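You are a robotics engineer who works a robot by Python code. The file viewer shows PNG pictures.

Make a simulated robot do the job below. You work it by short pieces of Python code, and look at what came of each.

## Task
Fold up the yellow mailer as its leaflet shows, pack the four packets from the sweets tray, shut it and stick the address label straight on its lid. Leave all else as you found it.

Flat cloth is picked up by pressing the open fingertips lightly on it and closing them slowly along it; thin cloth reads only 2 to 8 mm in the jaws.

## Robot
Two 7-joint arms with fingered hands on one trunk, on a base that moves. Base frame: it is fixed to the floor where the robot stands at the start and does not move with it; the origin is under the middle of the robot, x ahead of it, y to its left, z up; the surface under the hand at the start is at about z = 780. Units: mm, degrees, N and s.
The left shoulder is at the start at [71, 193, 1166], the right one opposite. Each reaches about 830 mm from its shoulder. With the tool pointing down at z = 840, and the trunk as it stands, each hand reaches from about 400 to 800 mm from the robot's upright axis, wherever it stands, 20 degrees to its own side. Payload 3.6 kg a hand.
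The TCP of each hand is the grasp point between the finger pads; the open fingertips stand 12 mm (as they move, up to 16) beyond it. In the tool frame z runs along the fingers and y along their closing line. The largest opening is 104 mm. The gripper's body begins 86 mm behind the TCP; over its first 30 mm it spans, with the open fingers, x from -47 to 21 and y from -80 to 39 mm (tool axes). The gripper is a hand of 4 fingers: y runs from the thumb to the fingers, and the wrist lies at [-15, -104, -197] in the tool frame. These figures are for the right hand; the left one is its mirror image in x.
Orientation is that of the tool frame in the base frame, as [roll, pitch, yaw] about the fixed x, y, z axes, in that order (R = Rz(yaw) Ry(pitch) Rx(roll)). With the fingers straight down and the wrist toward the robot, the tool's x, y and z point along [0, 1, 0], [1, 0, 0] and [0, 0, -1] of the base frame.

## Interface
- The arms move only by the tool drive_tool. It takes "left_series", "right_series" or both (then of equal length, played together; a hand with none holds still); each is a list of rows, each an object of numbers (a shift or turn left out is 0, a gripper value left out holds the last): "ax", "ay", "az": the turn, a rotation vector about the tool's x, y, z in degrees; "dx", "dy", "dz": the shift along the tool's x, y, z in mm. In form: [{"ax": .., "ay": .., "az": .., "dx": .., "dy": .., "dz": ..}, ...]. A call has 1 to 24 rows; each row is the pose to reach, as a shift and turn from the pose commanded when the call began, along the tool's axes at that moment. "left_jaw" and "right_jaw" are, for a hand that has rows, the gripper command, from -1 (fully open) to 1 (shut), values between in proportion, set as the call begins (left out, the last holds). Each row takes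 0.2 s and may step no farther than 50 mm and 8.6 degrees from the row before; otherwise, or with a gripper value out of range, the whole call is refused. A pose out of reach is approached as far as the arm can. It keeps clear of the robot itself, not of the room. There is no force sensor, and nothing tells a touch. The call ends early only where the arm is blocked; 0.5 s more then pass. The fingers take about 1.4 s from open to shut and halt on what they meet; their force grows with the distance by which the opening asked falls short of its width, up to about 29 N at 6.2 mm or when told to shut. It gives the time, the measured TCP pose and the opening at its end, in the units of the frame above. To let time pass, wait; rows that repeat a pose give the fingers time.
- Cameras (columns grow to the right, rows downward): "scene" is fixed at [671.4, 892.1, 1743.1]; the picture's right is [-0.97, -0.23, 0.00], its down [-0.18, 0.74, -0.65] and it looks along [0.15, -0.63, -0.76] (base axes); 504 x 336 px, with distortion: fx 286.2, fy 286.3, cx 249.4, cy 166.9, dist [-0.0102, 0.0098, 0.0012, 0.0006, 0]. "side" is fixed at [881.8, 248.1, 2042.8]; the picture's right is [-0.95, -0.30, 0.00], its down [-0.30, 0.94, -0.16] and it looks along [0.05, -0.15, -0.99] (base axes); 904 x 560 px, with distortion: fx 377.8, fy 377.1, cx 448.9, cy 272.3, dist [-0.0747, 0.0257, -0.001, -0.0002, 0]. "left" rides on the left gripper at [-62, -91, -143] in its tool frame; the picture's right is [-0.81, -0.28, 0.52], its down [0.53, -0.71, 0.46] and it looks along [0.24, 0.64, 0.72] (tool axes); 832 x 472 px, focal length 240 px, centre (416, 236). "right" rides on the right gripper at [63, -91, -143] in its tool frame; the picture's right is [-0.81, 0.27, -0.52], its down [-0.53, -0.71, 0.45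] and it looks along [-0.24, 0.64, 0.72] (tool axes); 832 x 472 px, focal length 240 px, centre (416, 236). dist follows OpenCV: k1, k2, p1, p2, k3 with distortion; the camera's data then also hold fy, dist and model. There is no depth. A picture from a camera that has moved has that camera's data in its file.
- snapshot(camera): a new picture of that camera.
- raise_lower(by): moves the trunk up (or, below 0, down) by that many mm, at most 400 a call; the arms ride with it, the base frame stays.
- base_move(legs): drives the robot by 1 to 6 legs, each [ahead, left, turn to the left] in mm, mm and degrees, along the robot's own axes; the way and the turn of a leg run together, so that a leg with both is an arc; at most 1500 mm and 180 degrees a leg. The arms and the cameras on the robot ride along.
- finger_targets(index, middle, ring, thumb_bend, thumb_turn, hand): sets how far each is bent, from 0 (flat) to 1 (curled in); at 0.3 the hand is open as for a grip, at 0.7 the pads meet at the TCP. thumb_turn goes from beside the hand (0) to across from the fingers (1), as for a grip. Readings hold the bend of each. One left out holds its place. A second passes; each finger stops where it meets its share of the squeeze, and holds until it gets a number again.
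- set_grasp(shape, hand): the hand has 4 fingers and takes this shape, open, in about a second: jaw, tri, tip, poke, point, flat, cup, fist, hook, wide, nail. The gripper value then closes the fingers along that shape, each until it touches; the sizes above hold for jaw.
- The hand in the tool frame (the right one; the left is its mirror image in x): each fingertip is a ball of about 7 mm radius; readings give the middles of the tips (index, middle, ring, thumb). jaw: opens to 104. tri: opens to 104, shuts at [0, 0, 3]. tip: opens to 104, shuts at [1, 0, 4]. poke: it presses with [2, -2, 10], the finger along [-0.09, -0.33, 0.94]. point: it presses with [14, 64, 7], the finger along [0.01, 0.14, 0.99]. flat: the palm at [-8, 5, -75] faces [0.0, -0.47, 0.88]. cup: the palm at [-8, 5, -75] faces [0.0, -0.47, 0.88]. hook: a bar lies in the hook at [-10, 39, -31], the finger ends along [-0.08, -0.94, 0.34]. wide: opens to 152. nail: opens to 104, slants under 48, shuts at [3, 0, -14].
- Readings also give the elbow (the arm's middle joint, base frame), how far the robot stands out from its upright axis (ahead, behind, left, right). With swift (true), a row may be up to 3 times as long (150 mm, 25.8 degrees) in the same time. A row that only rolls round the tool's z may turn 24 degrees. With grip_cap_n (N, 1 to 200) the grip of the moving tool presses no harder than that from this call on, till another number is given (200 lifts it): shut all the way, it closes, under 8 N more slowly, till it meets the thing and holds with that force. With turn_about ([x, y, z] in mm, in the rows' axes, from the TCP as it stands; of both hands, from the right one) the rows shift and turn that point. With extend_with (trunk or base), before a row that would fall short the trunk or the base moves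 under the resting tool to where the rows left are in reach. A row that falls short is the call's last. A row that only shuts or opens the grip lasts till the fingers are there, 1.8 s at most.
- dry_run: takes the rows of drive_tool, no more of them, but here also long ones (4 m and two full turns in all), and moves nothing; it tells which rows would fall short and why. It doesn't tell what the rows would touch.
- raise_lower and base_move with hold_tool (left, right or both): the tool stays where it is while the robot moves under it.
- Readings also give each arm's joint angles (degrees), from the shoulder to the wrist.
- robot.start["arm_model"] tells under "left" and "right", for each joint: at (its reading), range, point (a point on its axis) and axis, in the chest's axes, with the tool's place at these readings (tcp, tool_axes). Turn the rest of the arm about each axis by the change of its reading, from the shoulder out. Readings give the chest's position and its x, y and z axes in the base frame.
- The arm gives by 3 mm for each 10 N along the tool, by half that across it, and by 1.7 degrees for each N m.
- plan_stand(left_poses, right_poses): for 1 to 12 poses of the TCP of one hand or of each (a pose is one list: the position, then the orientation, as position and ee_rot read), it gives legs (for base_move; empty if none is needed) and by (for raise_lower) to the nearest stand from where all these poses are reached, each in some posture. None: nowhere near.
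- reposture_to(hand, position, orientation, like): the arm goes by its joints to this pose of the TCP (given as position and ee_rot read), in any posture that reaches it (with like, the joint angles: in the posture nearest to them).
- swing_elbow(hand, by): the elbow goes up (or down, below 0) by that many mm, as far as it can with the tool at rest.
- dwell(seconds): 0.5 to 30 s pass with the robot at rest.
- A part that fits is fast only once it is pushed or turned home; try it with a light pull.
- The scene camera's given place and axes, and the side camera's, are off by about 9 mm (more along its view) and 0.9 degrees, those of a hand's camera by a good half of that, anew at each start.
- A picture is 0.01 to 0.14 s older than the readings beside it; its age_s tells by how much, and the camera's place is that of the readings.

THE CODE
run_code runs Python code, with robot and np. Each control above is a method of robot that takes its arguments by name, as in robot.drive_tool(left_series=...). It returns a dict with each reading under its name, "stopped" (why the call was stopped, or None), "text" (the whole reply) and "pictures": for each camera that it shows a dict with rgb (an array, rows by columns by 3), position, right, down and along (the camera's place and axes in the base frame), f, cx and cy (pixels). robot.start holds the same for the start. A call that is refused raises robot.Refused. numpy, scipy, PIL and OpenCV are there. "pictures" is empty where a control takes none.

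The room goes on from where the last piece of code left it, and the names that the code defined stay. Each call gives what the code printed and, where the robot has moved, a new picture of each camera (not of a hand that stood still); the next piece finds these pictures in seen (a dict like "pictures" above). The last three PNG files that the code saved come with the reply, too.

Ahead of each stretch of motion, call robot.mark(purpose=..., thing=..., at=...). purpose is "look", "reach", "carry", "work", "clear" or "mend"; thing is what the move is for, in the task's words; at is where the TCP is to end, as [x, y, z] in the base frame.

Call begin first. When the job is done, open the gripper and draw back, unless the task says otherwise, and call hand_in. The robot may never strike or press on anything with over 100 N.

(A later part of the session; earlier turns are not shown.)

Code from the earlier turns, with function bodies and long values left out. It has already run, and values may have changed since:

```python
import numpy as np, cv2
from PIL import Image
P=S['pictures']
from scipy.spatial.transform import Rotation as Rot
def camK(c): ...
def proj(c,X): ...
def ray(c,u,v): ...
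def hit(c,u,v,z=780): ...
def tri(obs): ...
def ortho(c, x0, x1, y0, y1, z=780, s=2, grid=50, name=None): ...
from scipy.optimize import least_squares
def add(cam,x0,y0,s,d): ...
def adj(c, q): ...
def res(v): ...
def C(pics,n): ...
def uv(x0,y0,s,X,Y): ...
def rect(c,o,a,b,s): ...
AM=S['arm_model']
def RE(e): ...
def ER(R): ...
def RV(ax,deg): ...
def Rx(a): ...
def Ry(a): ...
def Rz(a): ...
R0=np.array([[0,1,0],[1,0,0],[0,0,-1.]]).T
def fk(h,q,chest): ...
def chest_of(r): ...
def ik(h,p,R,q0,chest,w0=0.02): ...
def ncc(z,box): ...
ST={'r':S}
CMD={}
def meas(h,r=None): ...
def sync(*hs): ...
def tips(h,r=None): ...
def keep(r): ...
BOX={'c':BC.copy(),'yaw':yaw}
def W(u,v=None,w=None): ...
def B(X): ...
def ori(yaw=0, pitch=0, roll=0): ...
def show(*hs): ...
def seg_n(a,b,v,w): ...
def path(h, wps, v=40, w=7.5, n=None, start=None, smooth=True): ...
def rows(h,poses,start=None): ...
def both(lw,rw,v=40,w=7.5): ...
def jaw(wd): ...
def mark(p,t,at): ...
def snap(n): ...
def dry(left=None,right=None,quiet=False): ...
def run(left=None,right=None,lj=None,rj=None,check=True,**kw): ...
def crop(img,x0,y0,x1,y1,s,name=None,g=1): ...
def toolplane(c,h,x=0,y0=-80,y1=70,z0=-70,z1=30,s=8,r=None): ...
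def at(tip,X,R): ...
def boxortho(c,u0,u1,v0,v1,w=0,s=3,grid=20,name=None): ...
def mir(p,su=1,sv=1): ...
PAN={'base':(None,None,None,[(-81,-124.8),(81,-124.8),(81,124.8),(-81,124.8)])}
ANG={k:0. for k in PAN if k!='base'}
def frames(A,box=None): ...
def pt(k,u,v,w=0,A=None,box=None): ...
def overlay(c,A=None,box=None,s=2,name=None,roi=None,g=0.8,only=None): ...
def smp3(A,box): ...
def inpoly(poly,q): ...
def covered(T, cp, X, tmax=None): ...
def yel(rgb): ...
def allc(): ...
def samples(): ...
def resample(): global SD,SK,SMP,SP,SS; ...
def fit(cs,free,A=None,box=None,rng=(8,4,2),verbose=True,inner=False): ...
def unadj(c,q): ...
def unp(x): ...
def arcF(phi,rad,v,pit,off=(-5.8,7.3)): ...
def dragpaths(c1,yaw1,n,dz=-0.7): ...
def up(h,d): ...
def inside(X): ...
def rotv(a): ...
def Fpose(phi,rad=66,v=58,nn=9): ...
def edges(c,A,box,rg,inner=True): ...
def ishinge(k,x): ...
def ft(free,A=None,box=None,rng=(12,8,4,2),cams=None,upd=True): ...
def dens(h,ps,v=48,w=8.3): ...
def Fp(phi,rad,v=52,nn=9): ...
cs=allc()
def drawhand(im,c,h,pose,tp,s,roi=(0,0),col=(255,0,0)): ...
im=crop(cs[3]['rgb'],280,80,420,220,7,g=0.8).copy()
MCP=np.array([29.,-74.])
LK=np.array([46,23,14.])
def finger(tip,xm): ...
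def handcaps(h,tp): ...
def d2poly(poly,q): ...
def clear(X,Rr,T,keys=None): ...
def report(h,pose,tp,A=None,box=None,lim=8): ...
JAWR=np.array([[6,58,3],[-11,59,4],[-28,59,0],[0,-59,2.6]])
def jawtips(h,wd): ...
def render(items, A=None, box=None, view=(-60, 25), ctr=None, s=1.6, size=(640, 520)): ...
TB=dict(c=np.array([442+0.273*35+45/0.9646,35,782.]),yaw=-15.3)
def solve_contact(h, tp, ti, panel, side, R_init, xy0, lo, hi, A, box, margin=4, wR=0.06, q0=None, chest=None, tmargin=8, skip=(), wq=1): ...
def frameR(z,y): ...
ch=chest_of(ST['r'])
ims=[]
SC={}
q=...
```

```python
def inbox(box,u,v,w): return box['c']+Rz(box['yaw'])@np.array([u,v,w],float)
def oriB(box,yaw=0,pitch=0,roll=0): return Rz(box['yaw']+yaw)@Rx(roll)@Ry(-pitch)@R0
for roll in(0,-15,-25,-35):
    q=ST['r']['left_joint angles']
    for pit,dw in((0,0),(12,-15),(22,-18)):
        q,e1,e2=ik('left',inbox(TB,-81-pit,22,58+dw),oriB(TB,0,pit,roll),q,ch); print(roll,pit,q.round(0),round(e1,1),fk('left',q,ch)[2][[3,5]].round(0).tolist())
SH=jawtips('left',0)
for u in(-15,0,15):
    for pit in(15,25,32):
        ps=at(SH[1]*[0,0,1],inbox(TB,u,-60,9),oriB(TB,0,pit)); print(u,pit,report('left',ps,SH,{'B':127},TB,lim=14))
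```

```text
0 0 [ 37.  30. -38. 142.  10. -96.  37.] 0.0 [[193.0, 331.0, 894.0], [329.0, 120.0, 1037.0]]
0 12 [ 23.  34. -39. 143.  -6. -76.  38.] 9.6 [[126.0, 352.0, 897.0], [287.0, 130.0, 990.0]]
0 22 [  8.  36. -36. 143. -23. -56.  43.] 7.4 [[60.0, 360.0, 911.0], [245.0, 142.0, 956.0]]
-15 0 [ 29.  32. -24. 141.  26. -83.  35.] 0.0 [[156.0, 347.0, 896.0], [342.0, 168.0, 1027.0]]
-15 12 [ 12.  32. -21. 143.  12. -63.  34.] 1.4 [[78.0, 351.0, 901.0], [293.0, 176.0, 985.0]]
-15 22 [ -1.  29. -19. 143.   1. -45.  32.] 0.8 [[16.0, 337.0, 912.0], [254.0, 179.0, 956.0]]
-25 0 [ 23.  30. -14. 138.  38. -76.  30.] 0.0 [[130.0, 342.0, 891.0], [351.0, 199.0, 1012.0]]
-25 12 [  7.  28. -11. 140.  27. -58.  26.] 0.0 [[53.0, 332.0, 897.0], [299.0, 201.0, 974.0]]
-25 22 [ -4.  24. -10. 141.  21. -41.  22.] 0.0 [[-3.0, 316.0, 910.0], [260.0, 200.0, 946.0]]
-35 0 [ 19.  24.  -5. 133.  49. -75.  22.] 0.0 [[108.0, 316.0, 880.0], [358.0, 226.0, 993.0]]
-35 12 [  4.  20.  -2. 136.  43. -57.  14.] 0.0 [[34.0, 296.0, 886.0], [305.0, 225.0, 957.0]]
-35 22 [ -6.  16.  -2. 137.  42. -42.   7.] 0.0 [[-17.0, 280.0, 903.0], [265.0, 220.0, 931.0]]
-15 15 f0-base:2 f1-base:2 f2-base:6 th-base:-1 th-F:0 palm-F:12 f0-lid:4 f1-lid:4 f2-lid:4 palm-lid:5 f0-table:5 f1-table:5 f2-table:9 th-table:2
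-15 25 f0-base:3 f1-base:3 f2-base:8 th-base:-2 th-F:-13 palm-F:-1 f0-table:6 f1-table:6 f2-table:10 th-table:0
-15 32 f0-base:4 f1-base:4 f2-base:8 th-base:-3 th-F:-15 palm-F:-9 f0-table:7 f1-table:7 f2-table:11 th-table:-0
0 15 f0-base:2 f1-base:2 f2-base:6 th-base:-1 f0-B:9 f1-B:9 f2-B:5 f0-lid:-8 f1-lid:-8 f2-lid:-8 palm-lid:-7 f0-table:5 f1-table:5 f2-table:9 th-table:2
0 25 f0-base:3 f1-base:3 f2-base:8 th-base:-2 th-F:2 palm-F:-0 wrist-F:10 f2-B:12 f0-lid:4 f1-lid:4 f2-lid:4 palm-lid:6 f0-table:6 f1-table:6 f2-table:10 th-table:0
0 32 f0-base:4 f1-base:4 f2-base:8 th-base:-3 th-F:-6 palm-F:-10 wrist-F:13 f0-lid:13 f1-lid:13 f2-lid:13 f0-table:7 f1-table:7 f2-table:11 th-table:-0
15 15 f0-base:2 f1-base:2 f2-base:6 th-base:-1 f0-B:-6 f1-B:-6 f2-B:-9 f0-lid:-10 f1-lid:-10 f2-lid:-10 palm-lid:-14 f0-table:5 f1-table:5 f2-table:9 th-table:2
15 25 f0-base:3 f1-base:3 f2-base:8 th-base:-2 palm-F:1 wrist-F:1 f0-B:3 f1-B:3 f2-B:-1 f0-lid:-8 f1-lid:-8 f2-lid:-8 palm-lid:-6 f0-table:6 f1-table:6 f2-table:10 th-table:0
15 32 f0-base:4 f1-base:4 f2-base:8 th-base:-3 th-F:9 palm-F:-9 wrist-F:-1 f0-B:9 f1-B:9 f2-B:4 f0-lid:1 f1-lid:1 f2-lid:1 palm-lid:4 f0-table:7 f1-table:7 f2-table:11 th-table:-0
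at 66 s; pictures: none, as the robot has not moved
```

```python
RLp=ori(0,0,-25)
lp=path('left',[(W(-81,20,56),RLp)])
rw=[up('right',30),(W(20,-170,110),ori(60,5,10))]
rp=path('right',rw)
mark('reach','yellow mailer',lp[-1][0])
print(report('left',lp[-1],jawtips('left',45)))
r=run(lp,rp)
r=run(left=[CMD['left']],lj=1)
r=keep(robot.set_grasp(shape='jaw',hand='right')); show()
cs=allc(); ft(['x','y','yaw','F']);
```

```text
left tcp(box) [-81.3  19.8  54.4] meas-cmd [-0.3 -0.2 -1.6] dang [ 0.1 -0.1  0.1] w 0.1 q [36.0, 19.2, -25.8, 126.9, 19.8, -79.7, 43.6]
   tips(tool) [[-6.4, 4.7, 2.6], [10.1, 4.0, 3.6], [27.0, 4.2, -0.6], [0.1, -8.7, 2.2]] bend [0.71, 0.71, 0.71, 0.69, 1.0]
   tips(box) [[-76.6, 12.9, 54.7], [-77.3, 27.4, 46.9], [-77.1, 44.5, 43.6], [-90.0, 18.9, 52.3]]
right tcp(box) [  20.3 -171.   107.8] meas-cmd [ 0.3 -1.  -2.2] dang [0.3 0.1 0.3] w 92.2 q [81.2, 50.8, -53.4, 91.0, 95.4, -62.3, -27.5]
   tips(tool) [[6.3, 58.0, 2.5], [-10.5, 54.1, 3.5], [-26.4, 51.0, 2.0], [0.0, -58.9, 1.0]] bend [0.32, 0.34, 0.36, 0.35, 0.98]
   tips(box) [[44.0, -117.8, 111.6], [56.3, -129.2, 107.3], [68.5, -139.8, 105.7], [-9.7, -221.4, 101.6]]
n [334, 169, 272, 250] med 0.38 c [578.1   6.3 782. ] yaw -2.18 x=-3.4(0.2) y=-1.0(0.2) yaw=0.5(0.0) F=90.4(0.1)
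at 74 s; pictures: scene, right, left, side
```

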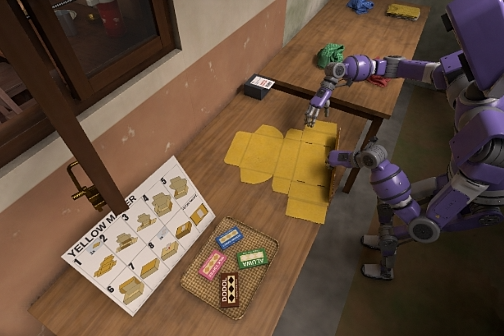

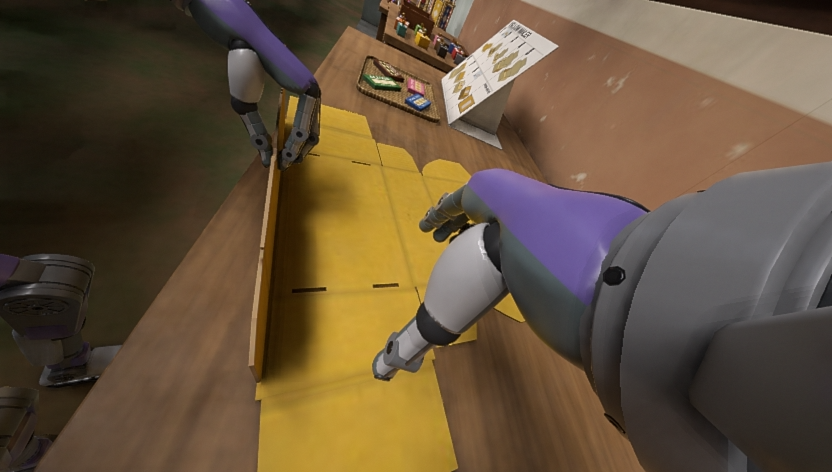

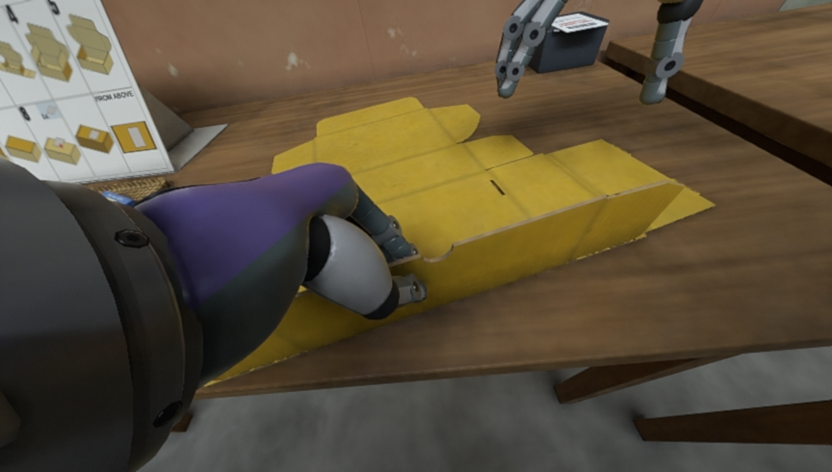

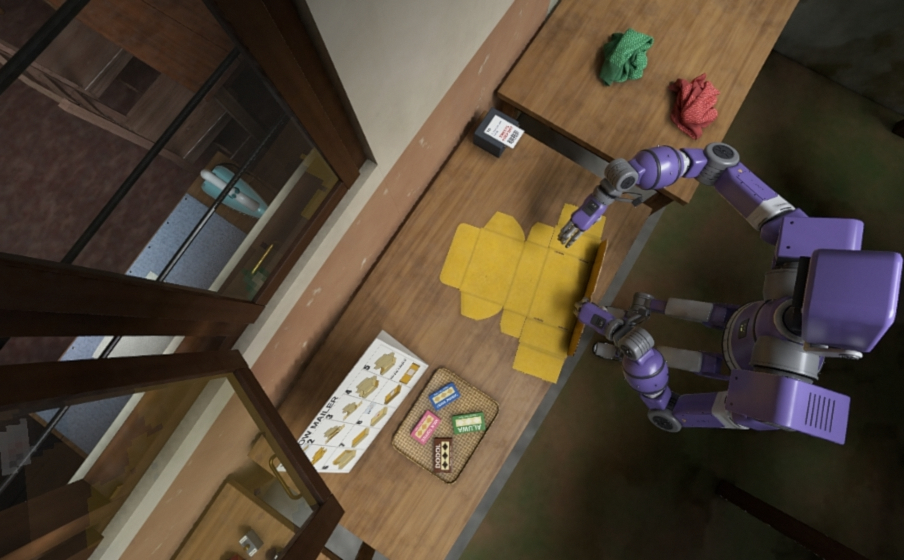

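```python
def carry(h,box0,box1,n,lift=3):
    st=np.ones(n); st[0]=st[-1]=0.4; s=np.cumsum(st)/st.sum(); p,R=CMD[h]; out=[]
    for t in s:
        Rr_=Rz((box1['yaw']-box0['yaw'])*t)
        out.append((box0['c']+(box1['c']-box0['c'])*t+Rr_@(p-box0['c'])+[0,0,lift*min(1,4*min(t,1-t))],Rr_@R))
    return out
def Rscoop(roll,tilt=10,beta=37,box=None): return Rz((box or BOX)['yaw'])@Ry(90-roll)@Rx(-tilt)@Rz(beta)@frameR([0,1,0],[1,0,0])
park=at(JAWR[1],inbox(TB,125,-235,110),Rscoop(55,22,30,TB))
rp=path('right',[park],w=8); lp=carry('left',BOX,TB,len(rp)); print(len(rp))
for i in range(0,len(rp),2):
    t=(i+1)/len(rp); bb=dict(c=BOX['c']+(TB['c']-BOX['c'])*t,yaw=BOX['yaw']+(TB['yaw']-BOX['yaw'])*t); print(i,report('right',rp[i],JAWR,None,bb,lim=25))
dry(lp,rp)
```

```text
15
0 
2 
4 
6 
8 
10 
12 
14 
every row is in reach
left fingertips at the last pose, as now bent (base frame): [[431.0, 68.0, 836.0], [435.0, 82.0, 829.0], [439.0, 99.0, 827.0], [421.0, 78.0, 835.0]]
right fingertips at the last pose, as now bent (base frame): [[568.0, -224.0, 905.0], [557.0, -225.0, 891.0], [550.0, -232.0, 878.0], [482.0, -260.0, 976.0]]
at 76 s; pictures: scene, side
```

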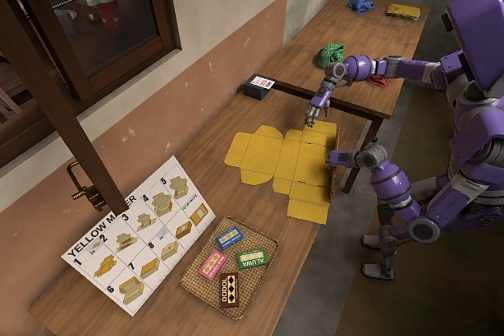

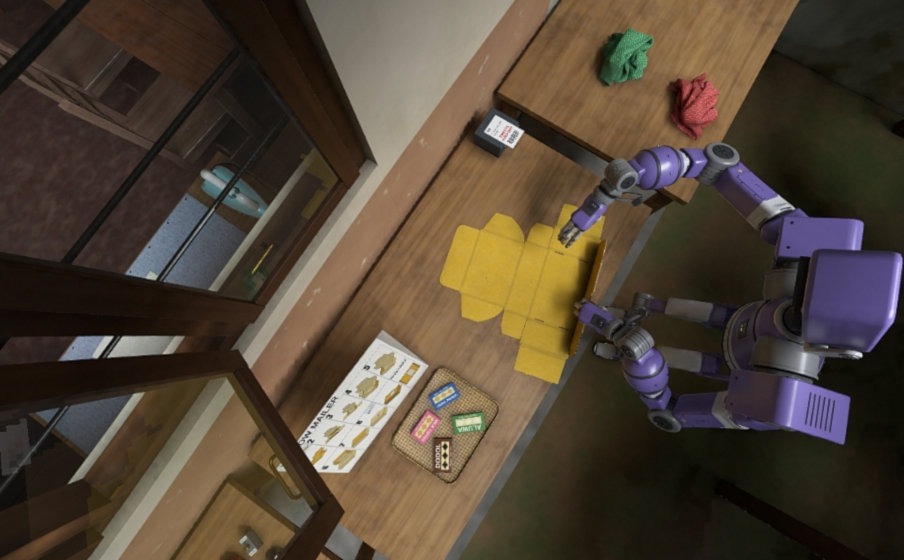

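```python
mark('carry','yellow mailer',lp[-1][0])
r=run(lp,rp); cs=allc()
def gfit(free,A=None,box=None,dy=(-12,-8,-4,0,4,8,12),cams=None,pivot=(-81,20)):
    best=None; box=dict(box or BOX)
    for d in dy:
        b=dict(box); pv=np.array([*pivot,0.]); b['yaw']=box['yaw']+d; b['c']=box['c']+Rz(box['yaw'])@pv-Rz(b['yaw'])@pv
        a,b=fit(cams or cs[2:],['x','y','yaw'],A,b,rng=(12,6,3),verbose=False)
        sc_=sum(len(edges(c,a,b,2)[0]) for c in (cams or cs[2:]))
        if best is None or sc_>best[0]: best=(sc_,b)
    return ft(free,A,best[1],rng=(8,4,2))
gfit(['x','y','yaw','F'],box=TB); show(); print(inside(BOX['c']))
overlay(cs[2],s=3,roi=(420,170,720,420),name='a.png');
```

```text
n [292, 95, 267, 253] med 0.31 c [502.5  48.6 782. ] yaw -4.81 x=-0.7(0.1) y=0.3(0.2) yaw=-0.1(0.0) F=92.6(0.2)
left tcp(box) [-75.2  20.6  53.8] meas-cmd [ 0.1 -1.2 -2.2] dang [0.2 0.  0.2] w 0.1 q [24.7, 33.7, -17.8, 136.7, 37.8, -73.2, 33.4]
   tips(tool) [[-5.3, 4.5, 4.9], [10.1, 2.2, 3.0], [26.6, 0.0, -1.5], [-0.6, -7.6, 2.4]] bend [0.7, 0.71, 0.72, 0.69, 1.0]
   tips(box) [[-72.0, 13.0, 51.6], [-71.5, 27.9, 46.8], [-70.5, 44.9, 44.0], [-82.9, 20.5, 51.9]]
right tcp(box) [  47.1 -289.9  155.2] meas-cmd [ 1.7 -1.1 -1.4] dang [0.  0.1 0.2] w 94.2 q [65.6, 65.2, -49.1, 77.8, 143.2, -71.8, 28.8]
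   tips(tool) [[6.3, 58.0, 2.5], [-11.0, 58.8, 4.5], [-27.1, 59.8, -0.6], [0.0, -58.9, 1.0]] bend [0.32, 0.3, 0.3, 0.35, 0.97]
   tips(box) [[88.8, -265.7, 122.2], [78.2, -268.3, 108.6], [71.6, -276.9, 95.7], [7.0, -309.5, 193.6]]
45.52335984529856
at 82 s; pictures: scene, right, left, side, a.png
```

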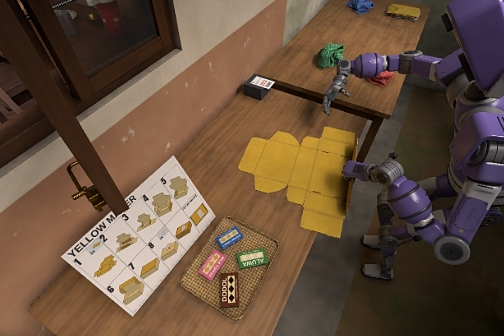

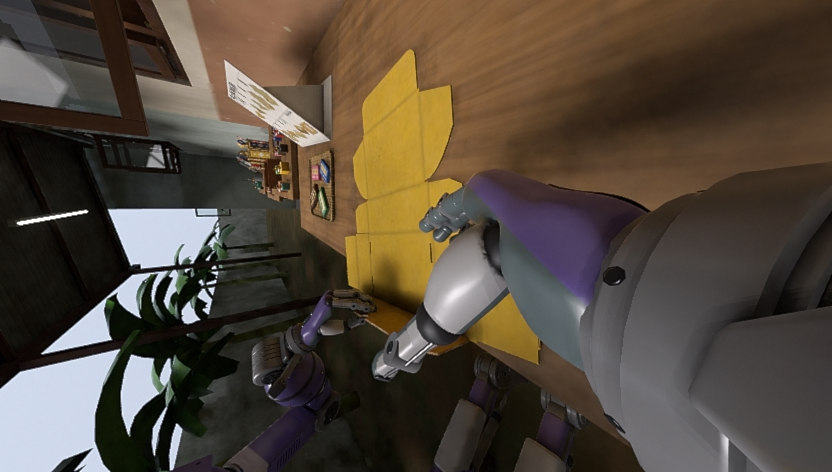

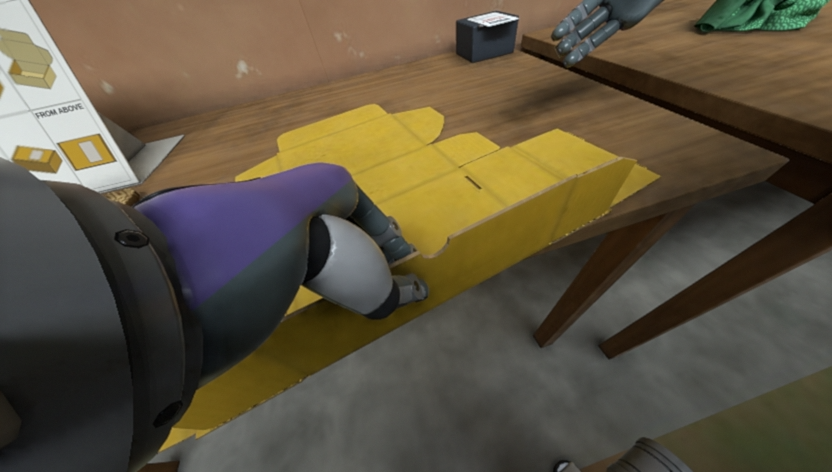

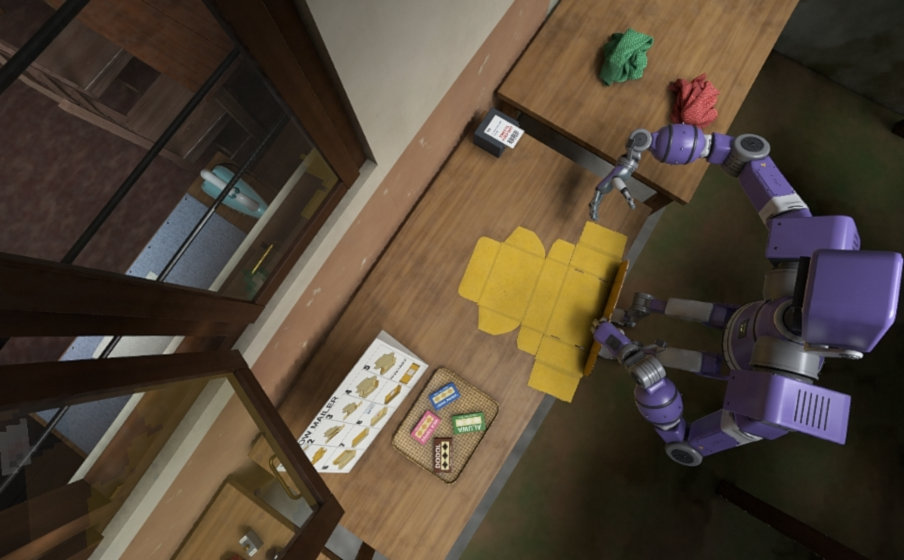

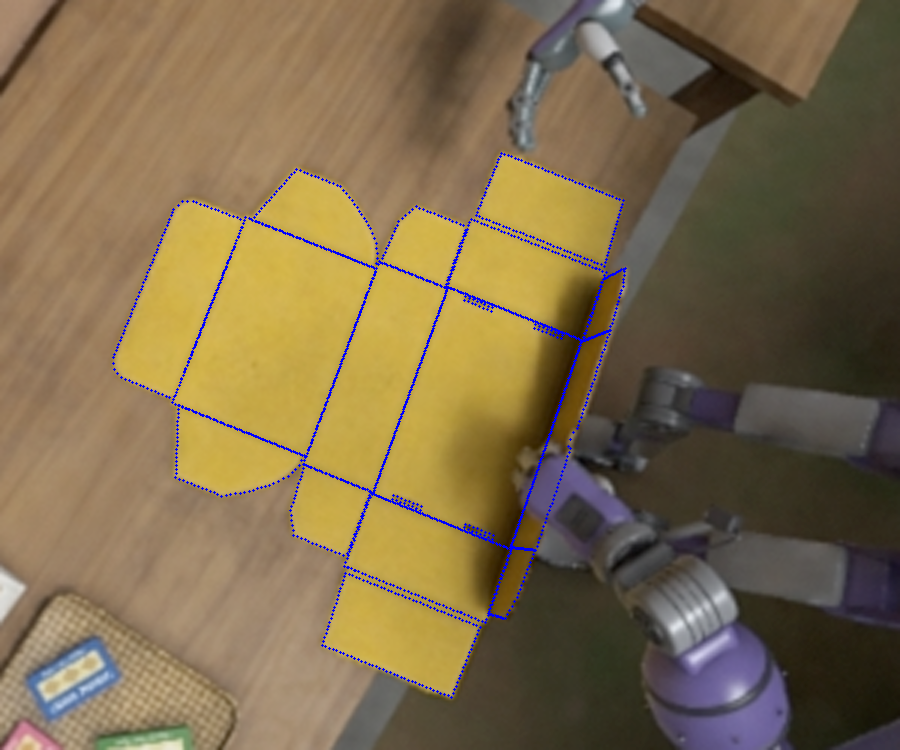

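```python
p,R=CMD['left']; e=np.array([np.sin(np.radians(15.3)),np.cos(np.radians(15.3)),0])
lp=path('left',[(p+e*12+[0,0,6],Rz(-4)@R),(p+e*42+[0,0,6],Rz(-11)@R),(p+e*50+[0,0,1],Rz(-12)@R)],v=9)
mark('carry','yellow mailer',lp[-1][0])
r=run(left=lp); cs=allc()
b=dict(c=BOX['c']+e*38,yaw=-13)
gfit(['x','y','yaw','F'],box=b,dy=(-6,-3,0,3,6)); show(); print(inside(BOX['c']))
```

```text
n [285, 124, 262, 269] med 0.35 c [508.5  80.7 782. ] yaw -17.97 x=-0.0(0.2) y=-0.3(0.2) yaw=-0.0(0.0) F=93.2(0.2)
left tcp(box) [-75.1  22.   56.3] meas-cmd [ 1.4  0.4 -0.7] dang [-0.1 -0.4  0.1] w 0.1 q [27.8, 43.4, -12.2, 127.7, 61.3, -68.0, 15.1]
   tips(tool) [[-6.6, 3.9, 4.2], [13.2, 2.2, 2.8], [27.4, 1.1, -0.8], [0.4, -8.3, 2.7]] bend [0.7, 0.71, 0.72, 0.69, 1.0]
   tips(box) [[-72.5, 13.7, 55.3], [-71.0, 32.2, 48.2], [-69.6, 46.6, 45.5], [-83.4, 22.6, 53.6]]
right tcp(box) [ 115.7 -304.1  155.4] meas-cmd [ 1.6 -0.8 -1.2] dang [0.  0.1 0.2] w 94.2 q [65.6, 65.3, -49.1, 77.9, 143.2, -71.7, 28.8]
   tips(tool) [[6.3, 58.0, 2.5], [-11.0, 58.8, 4.5], [-27.1, 59.8, -0.6], [0.0, -58.9, 1.0]] bend [0.32, 0.3, 0.3, 0.35, 0.97]
   tips(box) [[150.8, -271.0, 122.4], [141.1, -276.0, 108.8], [136.6, -285.9, 95.9], [81.1, -332.3, 193.8]]
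42.90781754541233
at 86 s; pictures: scene, left, side
```

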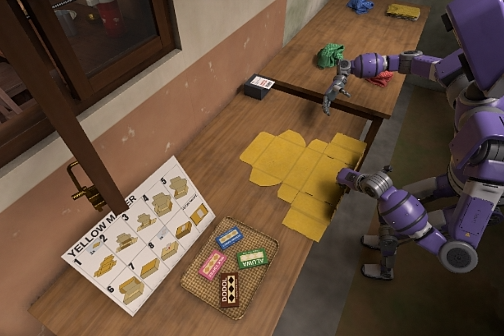

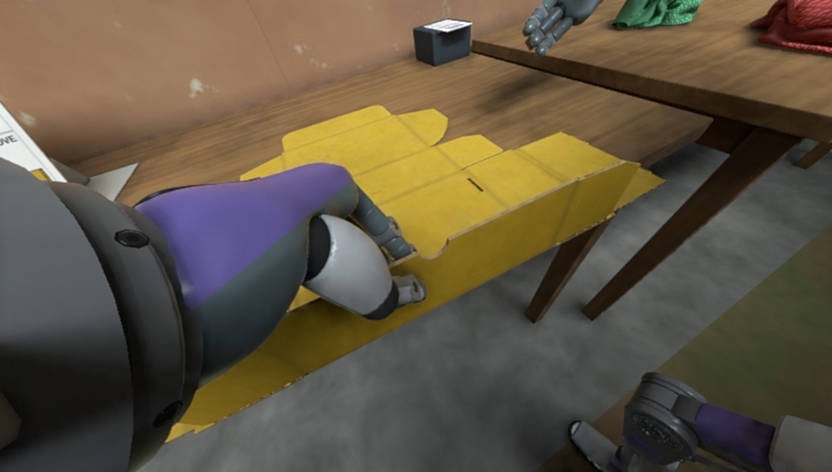

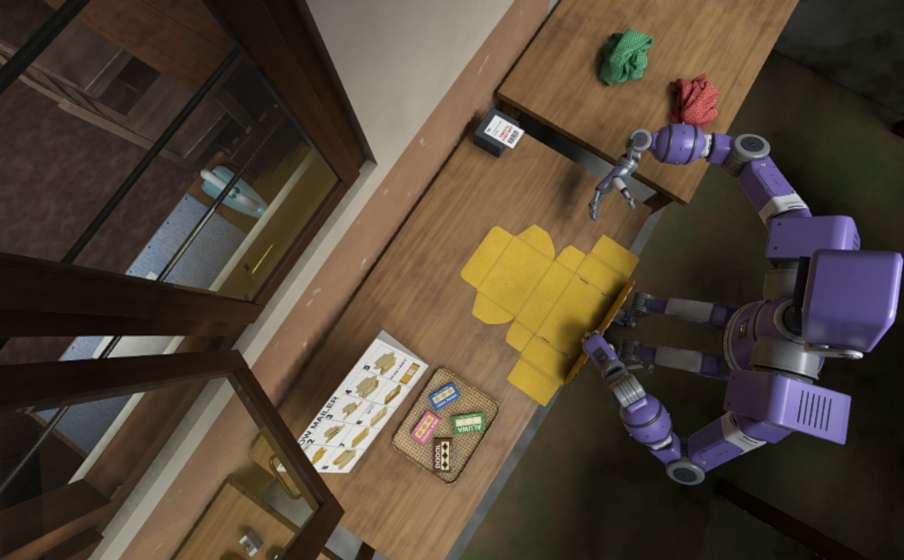

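```python
EDGE0=np.array([442+0.273*80,80,780.5]); 
def about(pose,pv,ax,deg,frac=1):
    return (pv+RV(ax,deg)@(pose[0]-pv),RV(ax,deg*frac)@pose[1])
P_flat=CMD['left']; BOXflat=dict(BOX)
lp=[about(P_flat,EDGE0,e,-t,0.85) for t in(2,6,11,16,19,21)]
mark('work','yellow mailer',lp[-1][0])
r=run(left=lp); cs=allc()
b=dict(BOX); b['c']=EDGE0+RV(e,-17)@(BOX['c']-EDGE0); b['ry']=-17
a,b=ft(['x','y','z','yaw','ry','rx','F','B','lid'],{'B':-10},b,rng=(24,16,8,4,2),upd=False); show('left')
overlay(cs[0],a,b,s=1.5,name='a.png');overlay(cs[1],a,b,s=1.5,name='b.png');
```

```text
n [243, 135, 184, 237] med 0.42 c [504.9  81.3 793.5] yaw -18.27 x=-1.4(0.2) y=-0.1(0.3) z=-1.0(0.3) yaw=-0.3(0.1) ry=1.1(0.2) rx=0.7(0.1) F=87.4(0.4) B=-0.9(0.7) lid=-1.8(0.7)
left tcp(box) [-94.3  20.   42.2] meas-cmd [ 0.9 -0.7  0.7] dang [ 0.3 -0.3  0.1] w 0.1 q [6.6, 43.3, -4.1, 131.8, 59.9, -43.7, -2.4]
   tips(tool) [[-6.6, 3.9, 4.2], [12.0, 2.6, 2.7], [27.4, 1.1, -0.8], [0.4, -8.3, 2.7]] bend [0.71, 0.71, 0.72, 0.69, 1.0]
   tips(box) [[-91.5, 11.7, 41.8], [-88.0, 29.2, 36.6], [-85.9, 44.8, 34.1], [-101.4, 20.7, 37.1]]
at 90 s; pictures: scene, left, side, a.png, b.png
```

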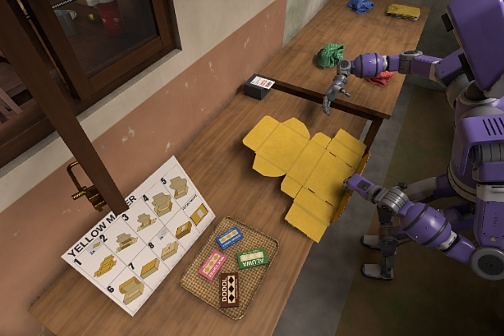

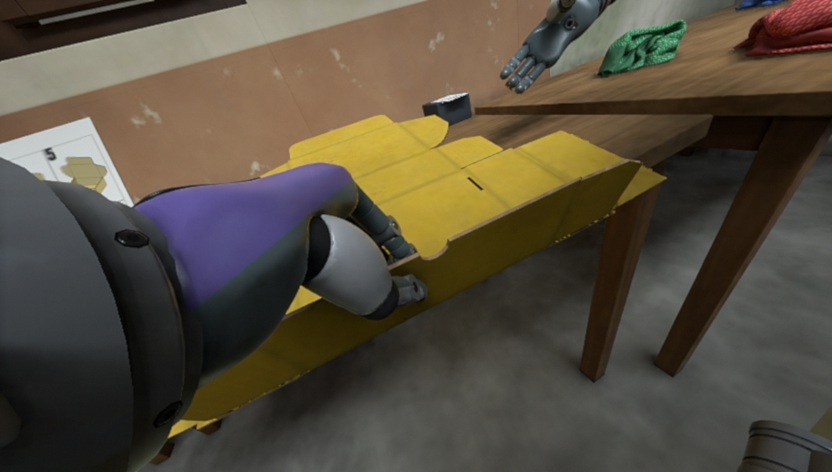

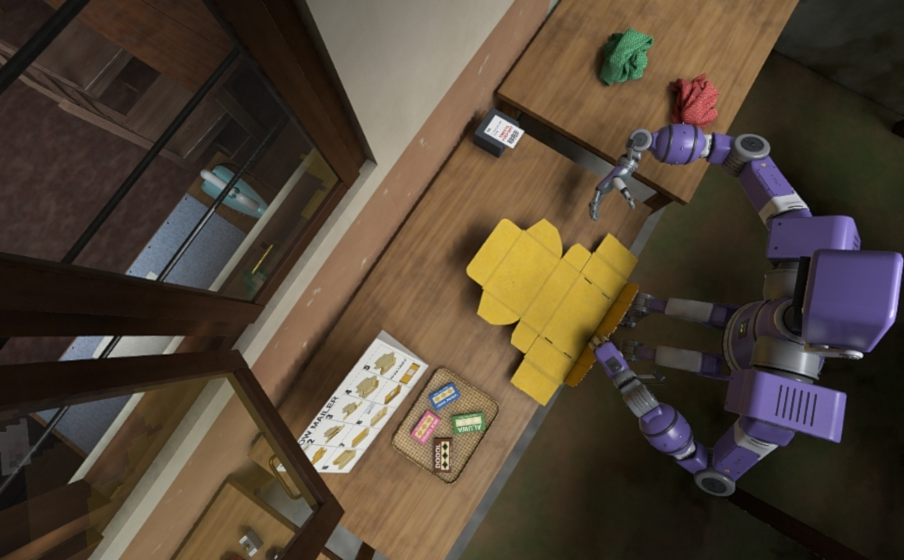

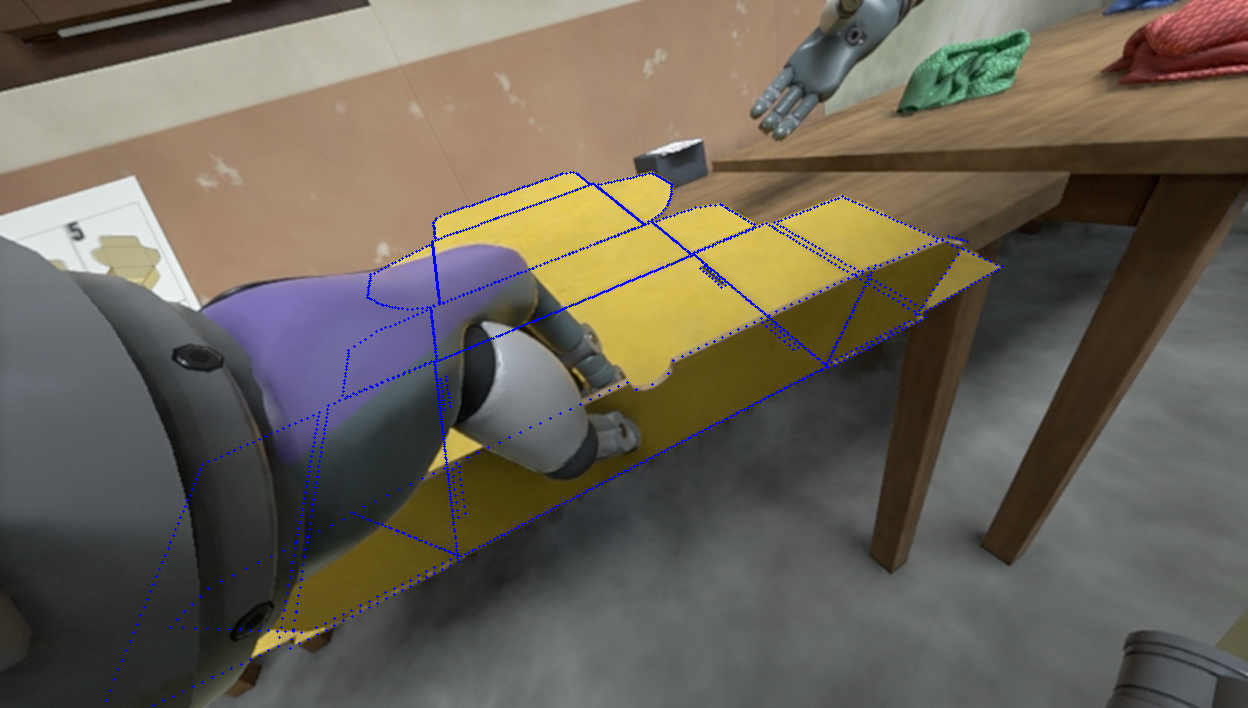

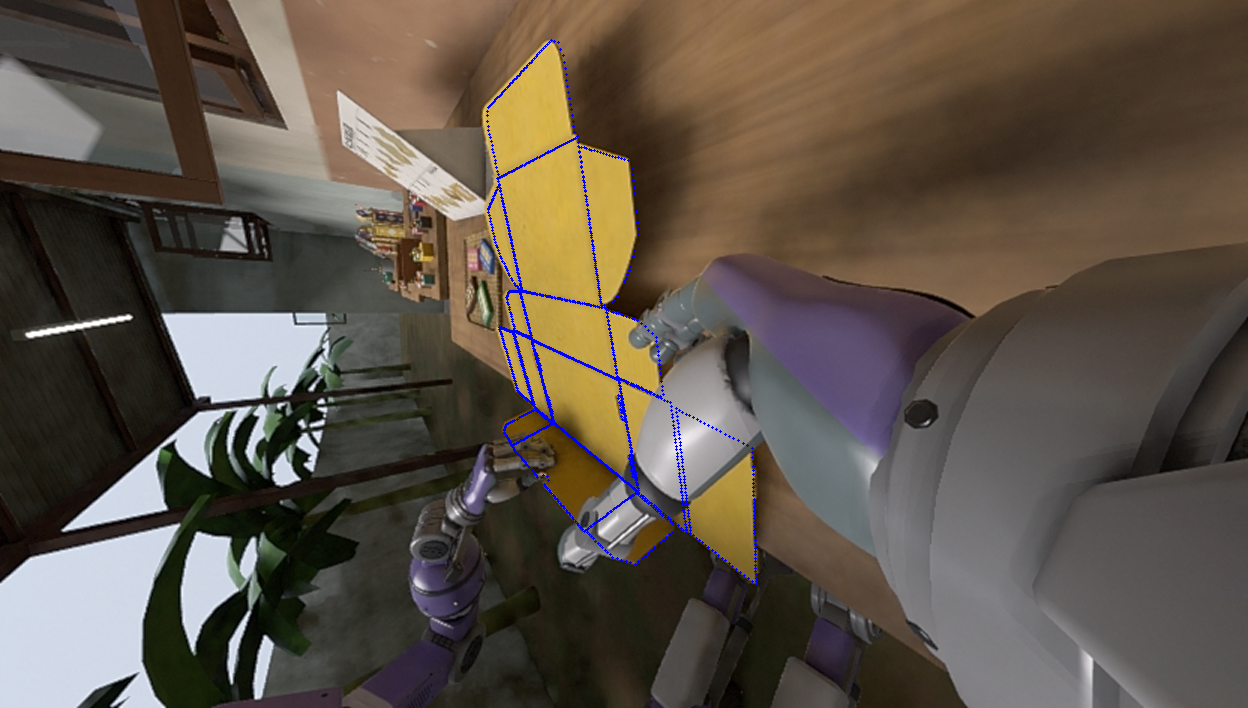

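```python
Atilt,BOXtilt=a,b
print(tri([(cs[0],713/1.5,160/1.5),(cs[2],497,93)]))
ch=chest_of(ST['r']); q=np.array(ST['r']['right_joint angles'])
R_=Rscoop(25,3,37)
q0=ik('right',W(110,-150,80),R_,q,ch)[0]
INS,xy,qi,cost=solve_contact('right',JAWR,0,'B',-1,R_,np.array([152,-105.]),[135,-110],[158,-95],Atilt,BOXtilt,q0=q0,chest=ch,margin=6,tmargin=10)
J=fk('right',qi,ch)[2]
print(xy.round(0),qi.round(0),round(cost,1),'elbow',J[3].round(0),'wrist',J[5].round(0),report('right',INS,JAWR,Atilt,BOXtilt,lim=16))
print(np.degrees(Rot.from_matrix(INS[1]@R_.T).as_rotvec())@Rz(BOX['yaw']),B(INS[0]+JAWR@INS[1].T).round(0))
Image.fromarray(np.hstack([render([('right',INS,JAWR,J)],Atilt,BOXtilt,view=v,s=1.1,ctr=W(100,-200,60)) for v in((0,20),(20,85))])).save('a.png')
```

```text
(array([ 982.83674001, -641.7115422 ,  776.7528261 ]), [array([-1. ,  0.8]), array([ 1. , -0.7])])
[ 155. -107.] [ 65.  40. -57.  64. 152. -62.  53.] 0.3 elbow [ 293. -377.  974.] wrist [ 550. -317.  855.] f0-B:0 f1-B:1 f2-B:3 f0-lid:4 f0-eBR:6 f1-eBR:3 f2-eBR:6 palm-eBR:6 f0-wR:7 f2-table:10 palm-table:10
[-5.529942    8.41498881  5.07835239] [[ 147. -109.   43.]
 [ 131. -111.   38.]
 [ 116. -117.   32.]
 [ 125. -174.  138.]]
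at 90 s; pictures: a.png
```

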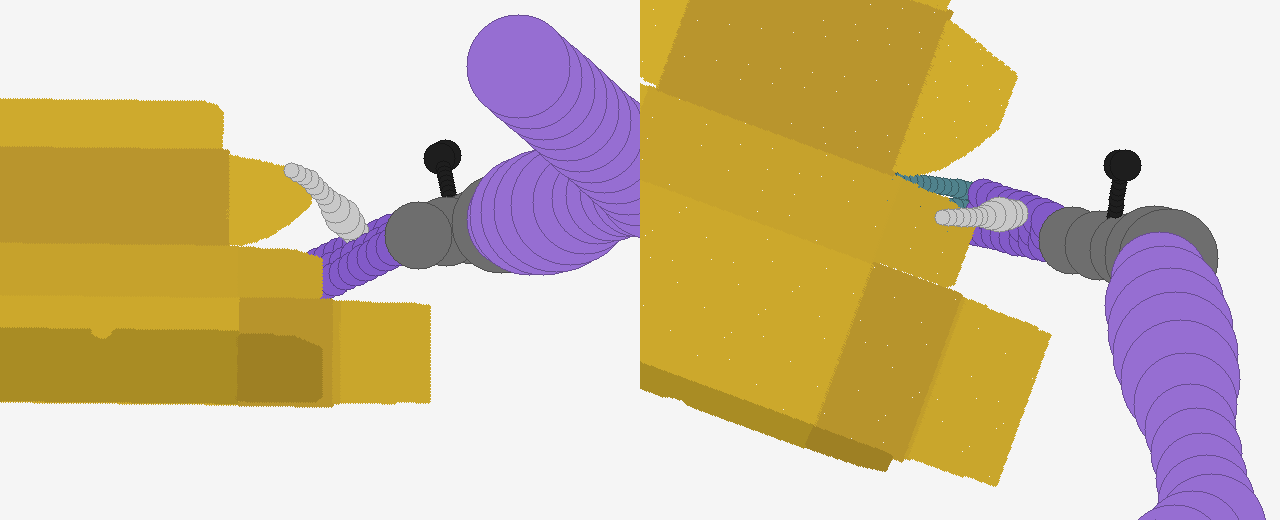

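```python
b2=dict(BOXtilt); b2['c']=EDGE0+RV(e,-4)@(BOXtilt['c']-EDGE0); b2['ry']=BOXtilt['ry']-4
R_=Rscoop(28,4,38)
INS,xy,qi,cost=solve_contact('right',JAWR,0,'B',-1,R_,np.array([150,-105.]),[135,-110],[154,-95],Atilt,b2,q0=qi,chest=ch,margin=7,tmargin=16)
print(xy.round(0),qi.round(0),report('right',INS,JAWR,Atilt,b2,lim=22))
vv=Rz(BOX['yaw'])@[0,1,0]
PRE=(INS[0]-vv*112+[0,0,-3],INS[1])
for d in(112,90,60,30,0): print(d,report('right',(INS[0]-vv*d+[0,0,-4],INS[1]),JAWR,Atilt,b2,lim=14))
rp=path('right',[PRE],v=25,w=6); lp=[about(P_flat,EDGE0,e,-t,0.85) for t in(22.5,24.5,26)]
mark('reach','yellow mailer',INS[0])
r=run(lp,rp); cs=allc()
a,b=ft(['x','y','z','yaw','ry','rx','F','B','lid'],Atilt,b2,rng=(12,8,4,2),upd=False); show(); print(b); print(ST['r']['right_elbow'])
```

```text
[ 151. -105.] [ 62.  42. -54.  70. 152. -58.  44.] f0-B:0 f1-B:3 f2-B:7 f0-lid:7 f0-eBR:7 f1-eBR:5 f2-eBR:10 th-eBR:17 palm-eBR:7 f0-wR:10 f2-table:17 palm-table:16
112 f0-eBR:13 f2-table:13 palm-table:12
90 f0-eBR:3 f1-eBR:5 f2-eBR:10 f2-table:13 palm-table:12
60 f0-eBR:3 f1-eBR:6 f2-eBR:10 f2-table:13 palm-table:12
30 f0-B:9 f1-B:11 f0-eBR:4 f1-eBR:6 f2-eBR:11 f2-table:13 palm-table:12
0 f0-B:4 f1-B:6 f2-B:11 f0-lid:10 f0-eBR:10 f1-eBR:9 f2-eBR:14 palm-eBR:10 f0-wR:13 f2-table:13 palm-table:12
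n [212, 150, 186, 221] med 0.34 c [502.9  81.  798.4] yaw -18.56 x=-1.0(0.2) y=-0.5(0.3) z=2.2(0.3) yaw=-0.3(0.1) ry=-1.0(0.3) rx=0.6(0.1) F=87.7(0.4) B=-3.7(0.8) lid=0.5(0.7)
left tcp(box) [-99.4  19.3  37.1] meas-cmd [-0.7 -1.2  0.2] dang [ 0.2 -0.6  0.2] w 0.1 q [2.2, 43.5, -3.3, 131.4, 62.3, -36.6, -9.1]
   tips(tool) [[-6.6, 3.9, 4.2], [10.1, 3.1, 2.1], [27.4, 1.1, -0.8], [0.4, -8.3, 2.7]] bend [0.71, 0.71, 0.72, 0.69, 1.0]
   tips(box) [[-96.7, 11.1, 36.9], [-93.0, 27.1, 33.3], [-90.5, 44.2, 29.7], [-106.1, 20.1, 31.5]]
right tcp(box) [ 118.9 -255.2   92.1] meas-cmd [ 0.5  0.7 -0.1] dang [-0.   0.1 -0.1] w 94.2 q [50.3, 47.3, -35.5, 65.8, 145.6, -74.1, 44.3]
   tips(tool) [[6.3, 58.0, 2.5], [-11.0, 58.8, 4.5], [-27.1, 59.8, -0.6], [0.0, -58.9, 1.0]] bend [0.32, 0.3, 0.3, 0.35, 0.97]
   tips(box) [[140.6, -219.0, 51.8], [124.8, -219.3, 44.4], [112.7, -225.1, 34.1], [101.2, -288.2, 137.6]]
{'c': array([502.89673041,  81.03259064, 798.37466271]), 'yaw': np.float64(-18.560163408611295), 'ry': np.float64(-20.90744445176584), 'rx': np.float64(1.2622862803246737)}
[230.9, -412.8, 966.6]
at 94 s; pictures: scene, right, left, side
```

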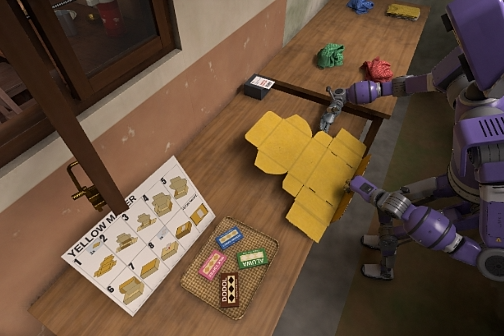

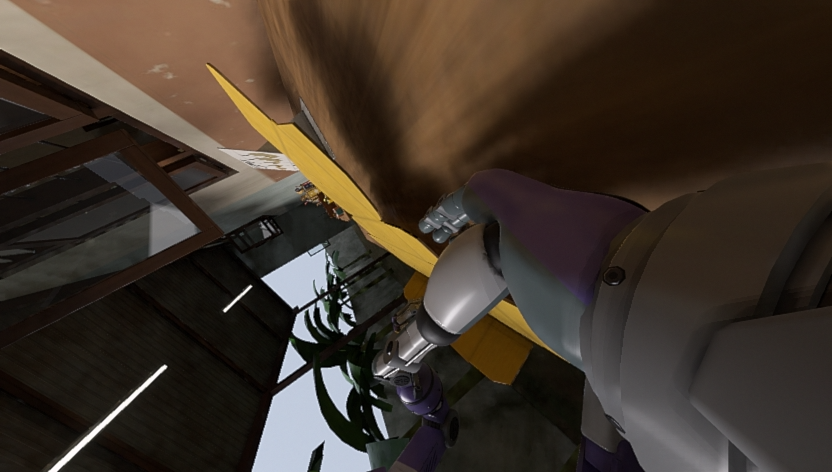

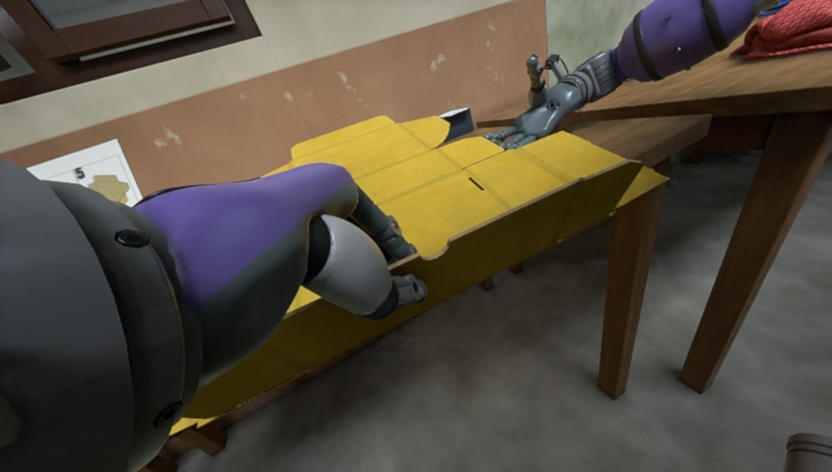

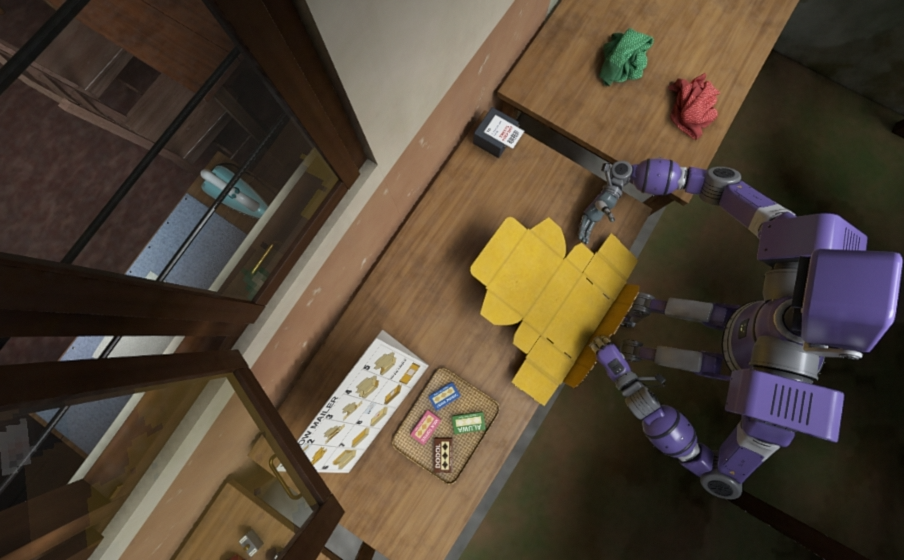

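```python
Atilt,BOXtilt=a,b
INS,xy,qi,cost=solve_contact('right',JAWR,0,'B',-1,INS[1],np.array([148,-104.]),[135,-108],[152,-95],Atilt,BOXtilt,q0=qi,chest=ch,margin=6,tmargin=12,wR=0.3)
print(xy,report('right',INS,JAWR,Atilt,BOXtilt,lim=22))
rp=path('right',[(INS[0]-vv*90+[0,0,-5],INS[1]),(INS[0]-vv*8+[0,0,-5],INS[1]),(INS[0]+[0,0,-1],INS[1])],v=18)
for x in rp[::2]: print(report('right',x,JAWR,Atilt,BOXtilt,lim=9))
r=run(right=rp); cs=allc()
a,b=ft(['x','y','z','yaw','ry','rx','F','B','lid','eBR'],Atilt,BOXtilt,rng=(8,4,2),upd=False); show('right')
overlay(cs[1],a,b,s=1.5,name='b.png');
```

```text
[ 148.09179036 -104.3149377 ] f0-B:0 f1-B:3 f2-B:8 f0-lid:9 f0-eBR:7 f1-eBR:6 f2-eBR:12 th-eBR:16 palm-eBR:6 f0-wR:12 f2-table:16 palm-table:15
f0-eBR:6 f1-eBR:8
f0-eBR:4 f1-eBR:7
f0-eBR:4 f1-eBR:7
f0-B:4 f1-B:7 f0-eBR:8 f1-eBR:9
n [222, 93, 190, 226] med 0.43 c [503.2  81.2 798.5] yaw -18.53 x=0.3(0.2) y=0.2(0.4) z=0.1(0.3) yaw=0.0(0.1) ry=-0.5(0.2) rx=0.0(0.1) F=88.4(0.3) B=-6.4(0.6) lid=3.2(0.5) eBR=2.6(0.9)
right tcp(box) [ 116.3 -145.5   93. ] meas-cmd [ 1.8 -0.7 -0.6] dang [ 0.2  0.2 -0.3] w 94.2 q [53.4, 36.1, -36.6, 69.8, 136.0, -63.4, 51.1]
   tips(tool) [[6.3, 58.0, 2.5], [-11.0, 58.8, 4.5], [-27.1, 59.8, -0.6], [0.0, -58.9, 1.0]] bend [0.32, 0.3, 0.3, 0.35, 0.97]
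   tips(box) [[138.0, -109.1, 52.8], [122.2, -109.4, 45.5], [110.1, -115.0, 35.2], [98.7, -178.8, 138.3]]
at 100 s; pictures: scene, right, side, b.png
```

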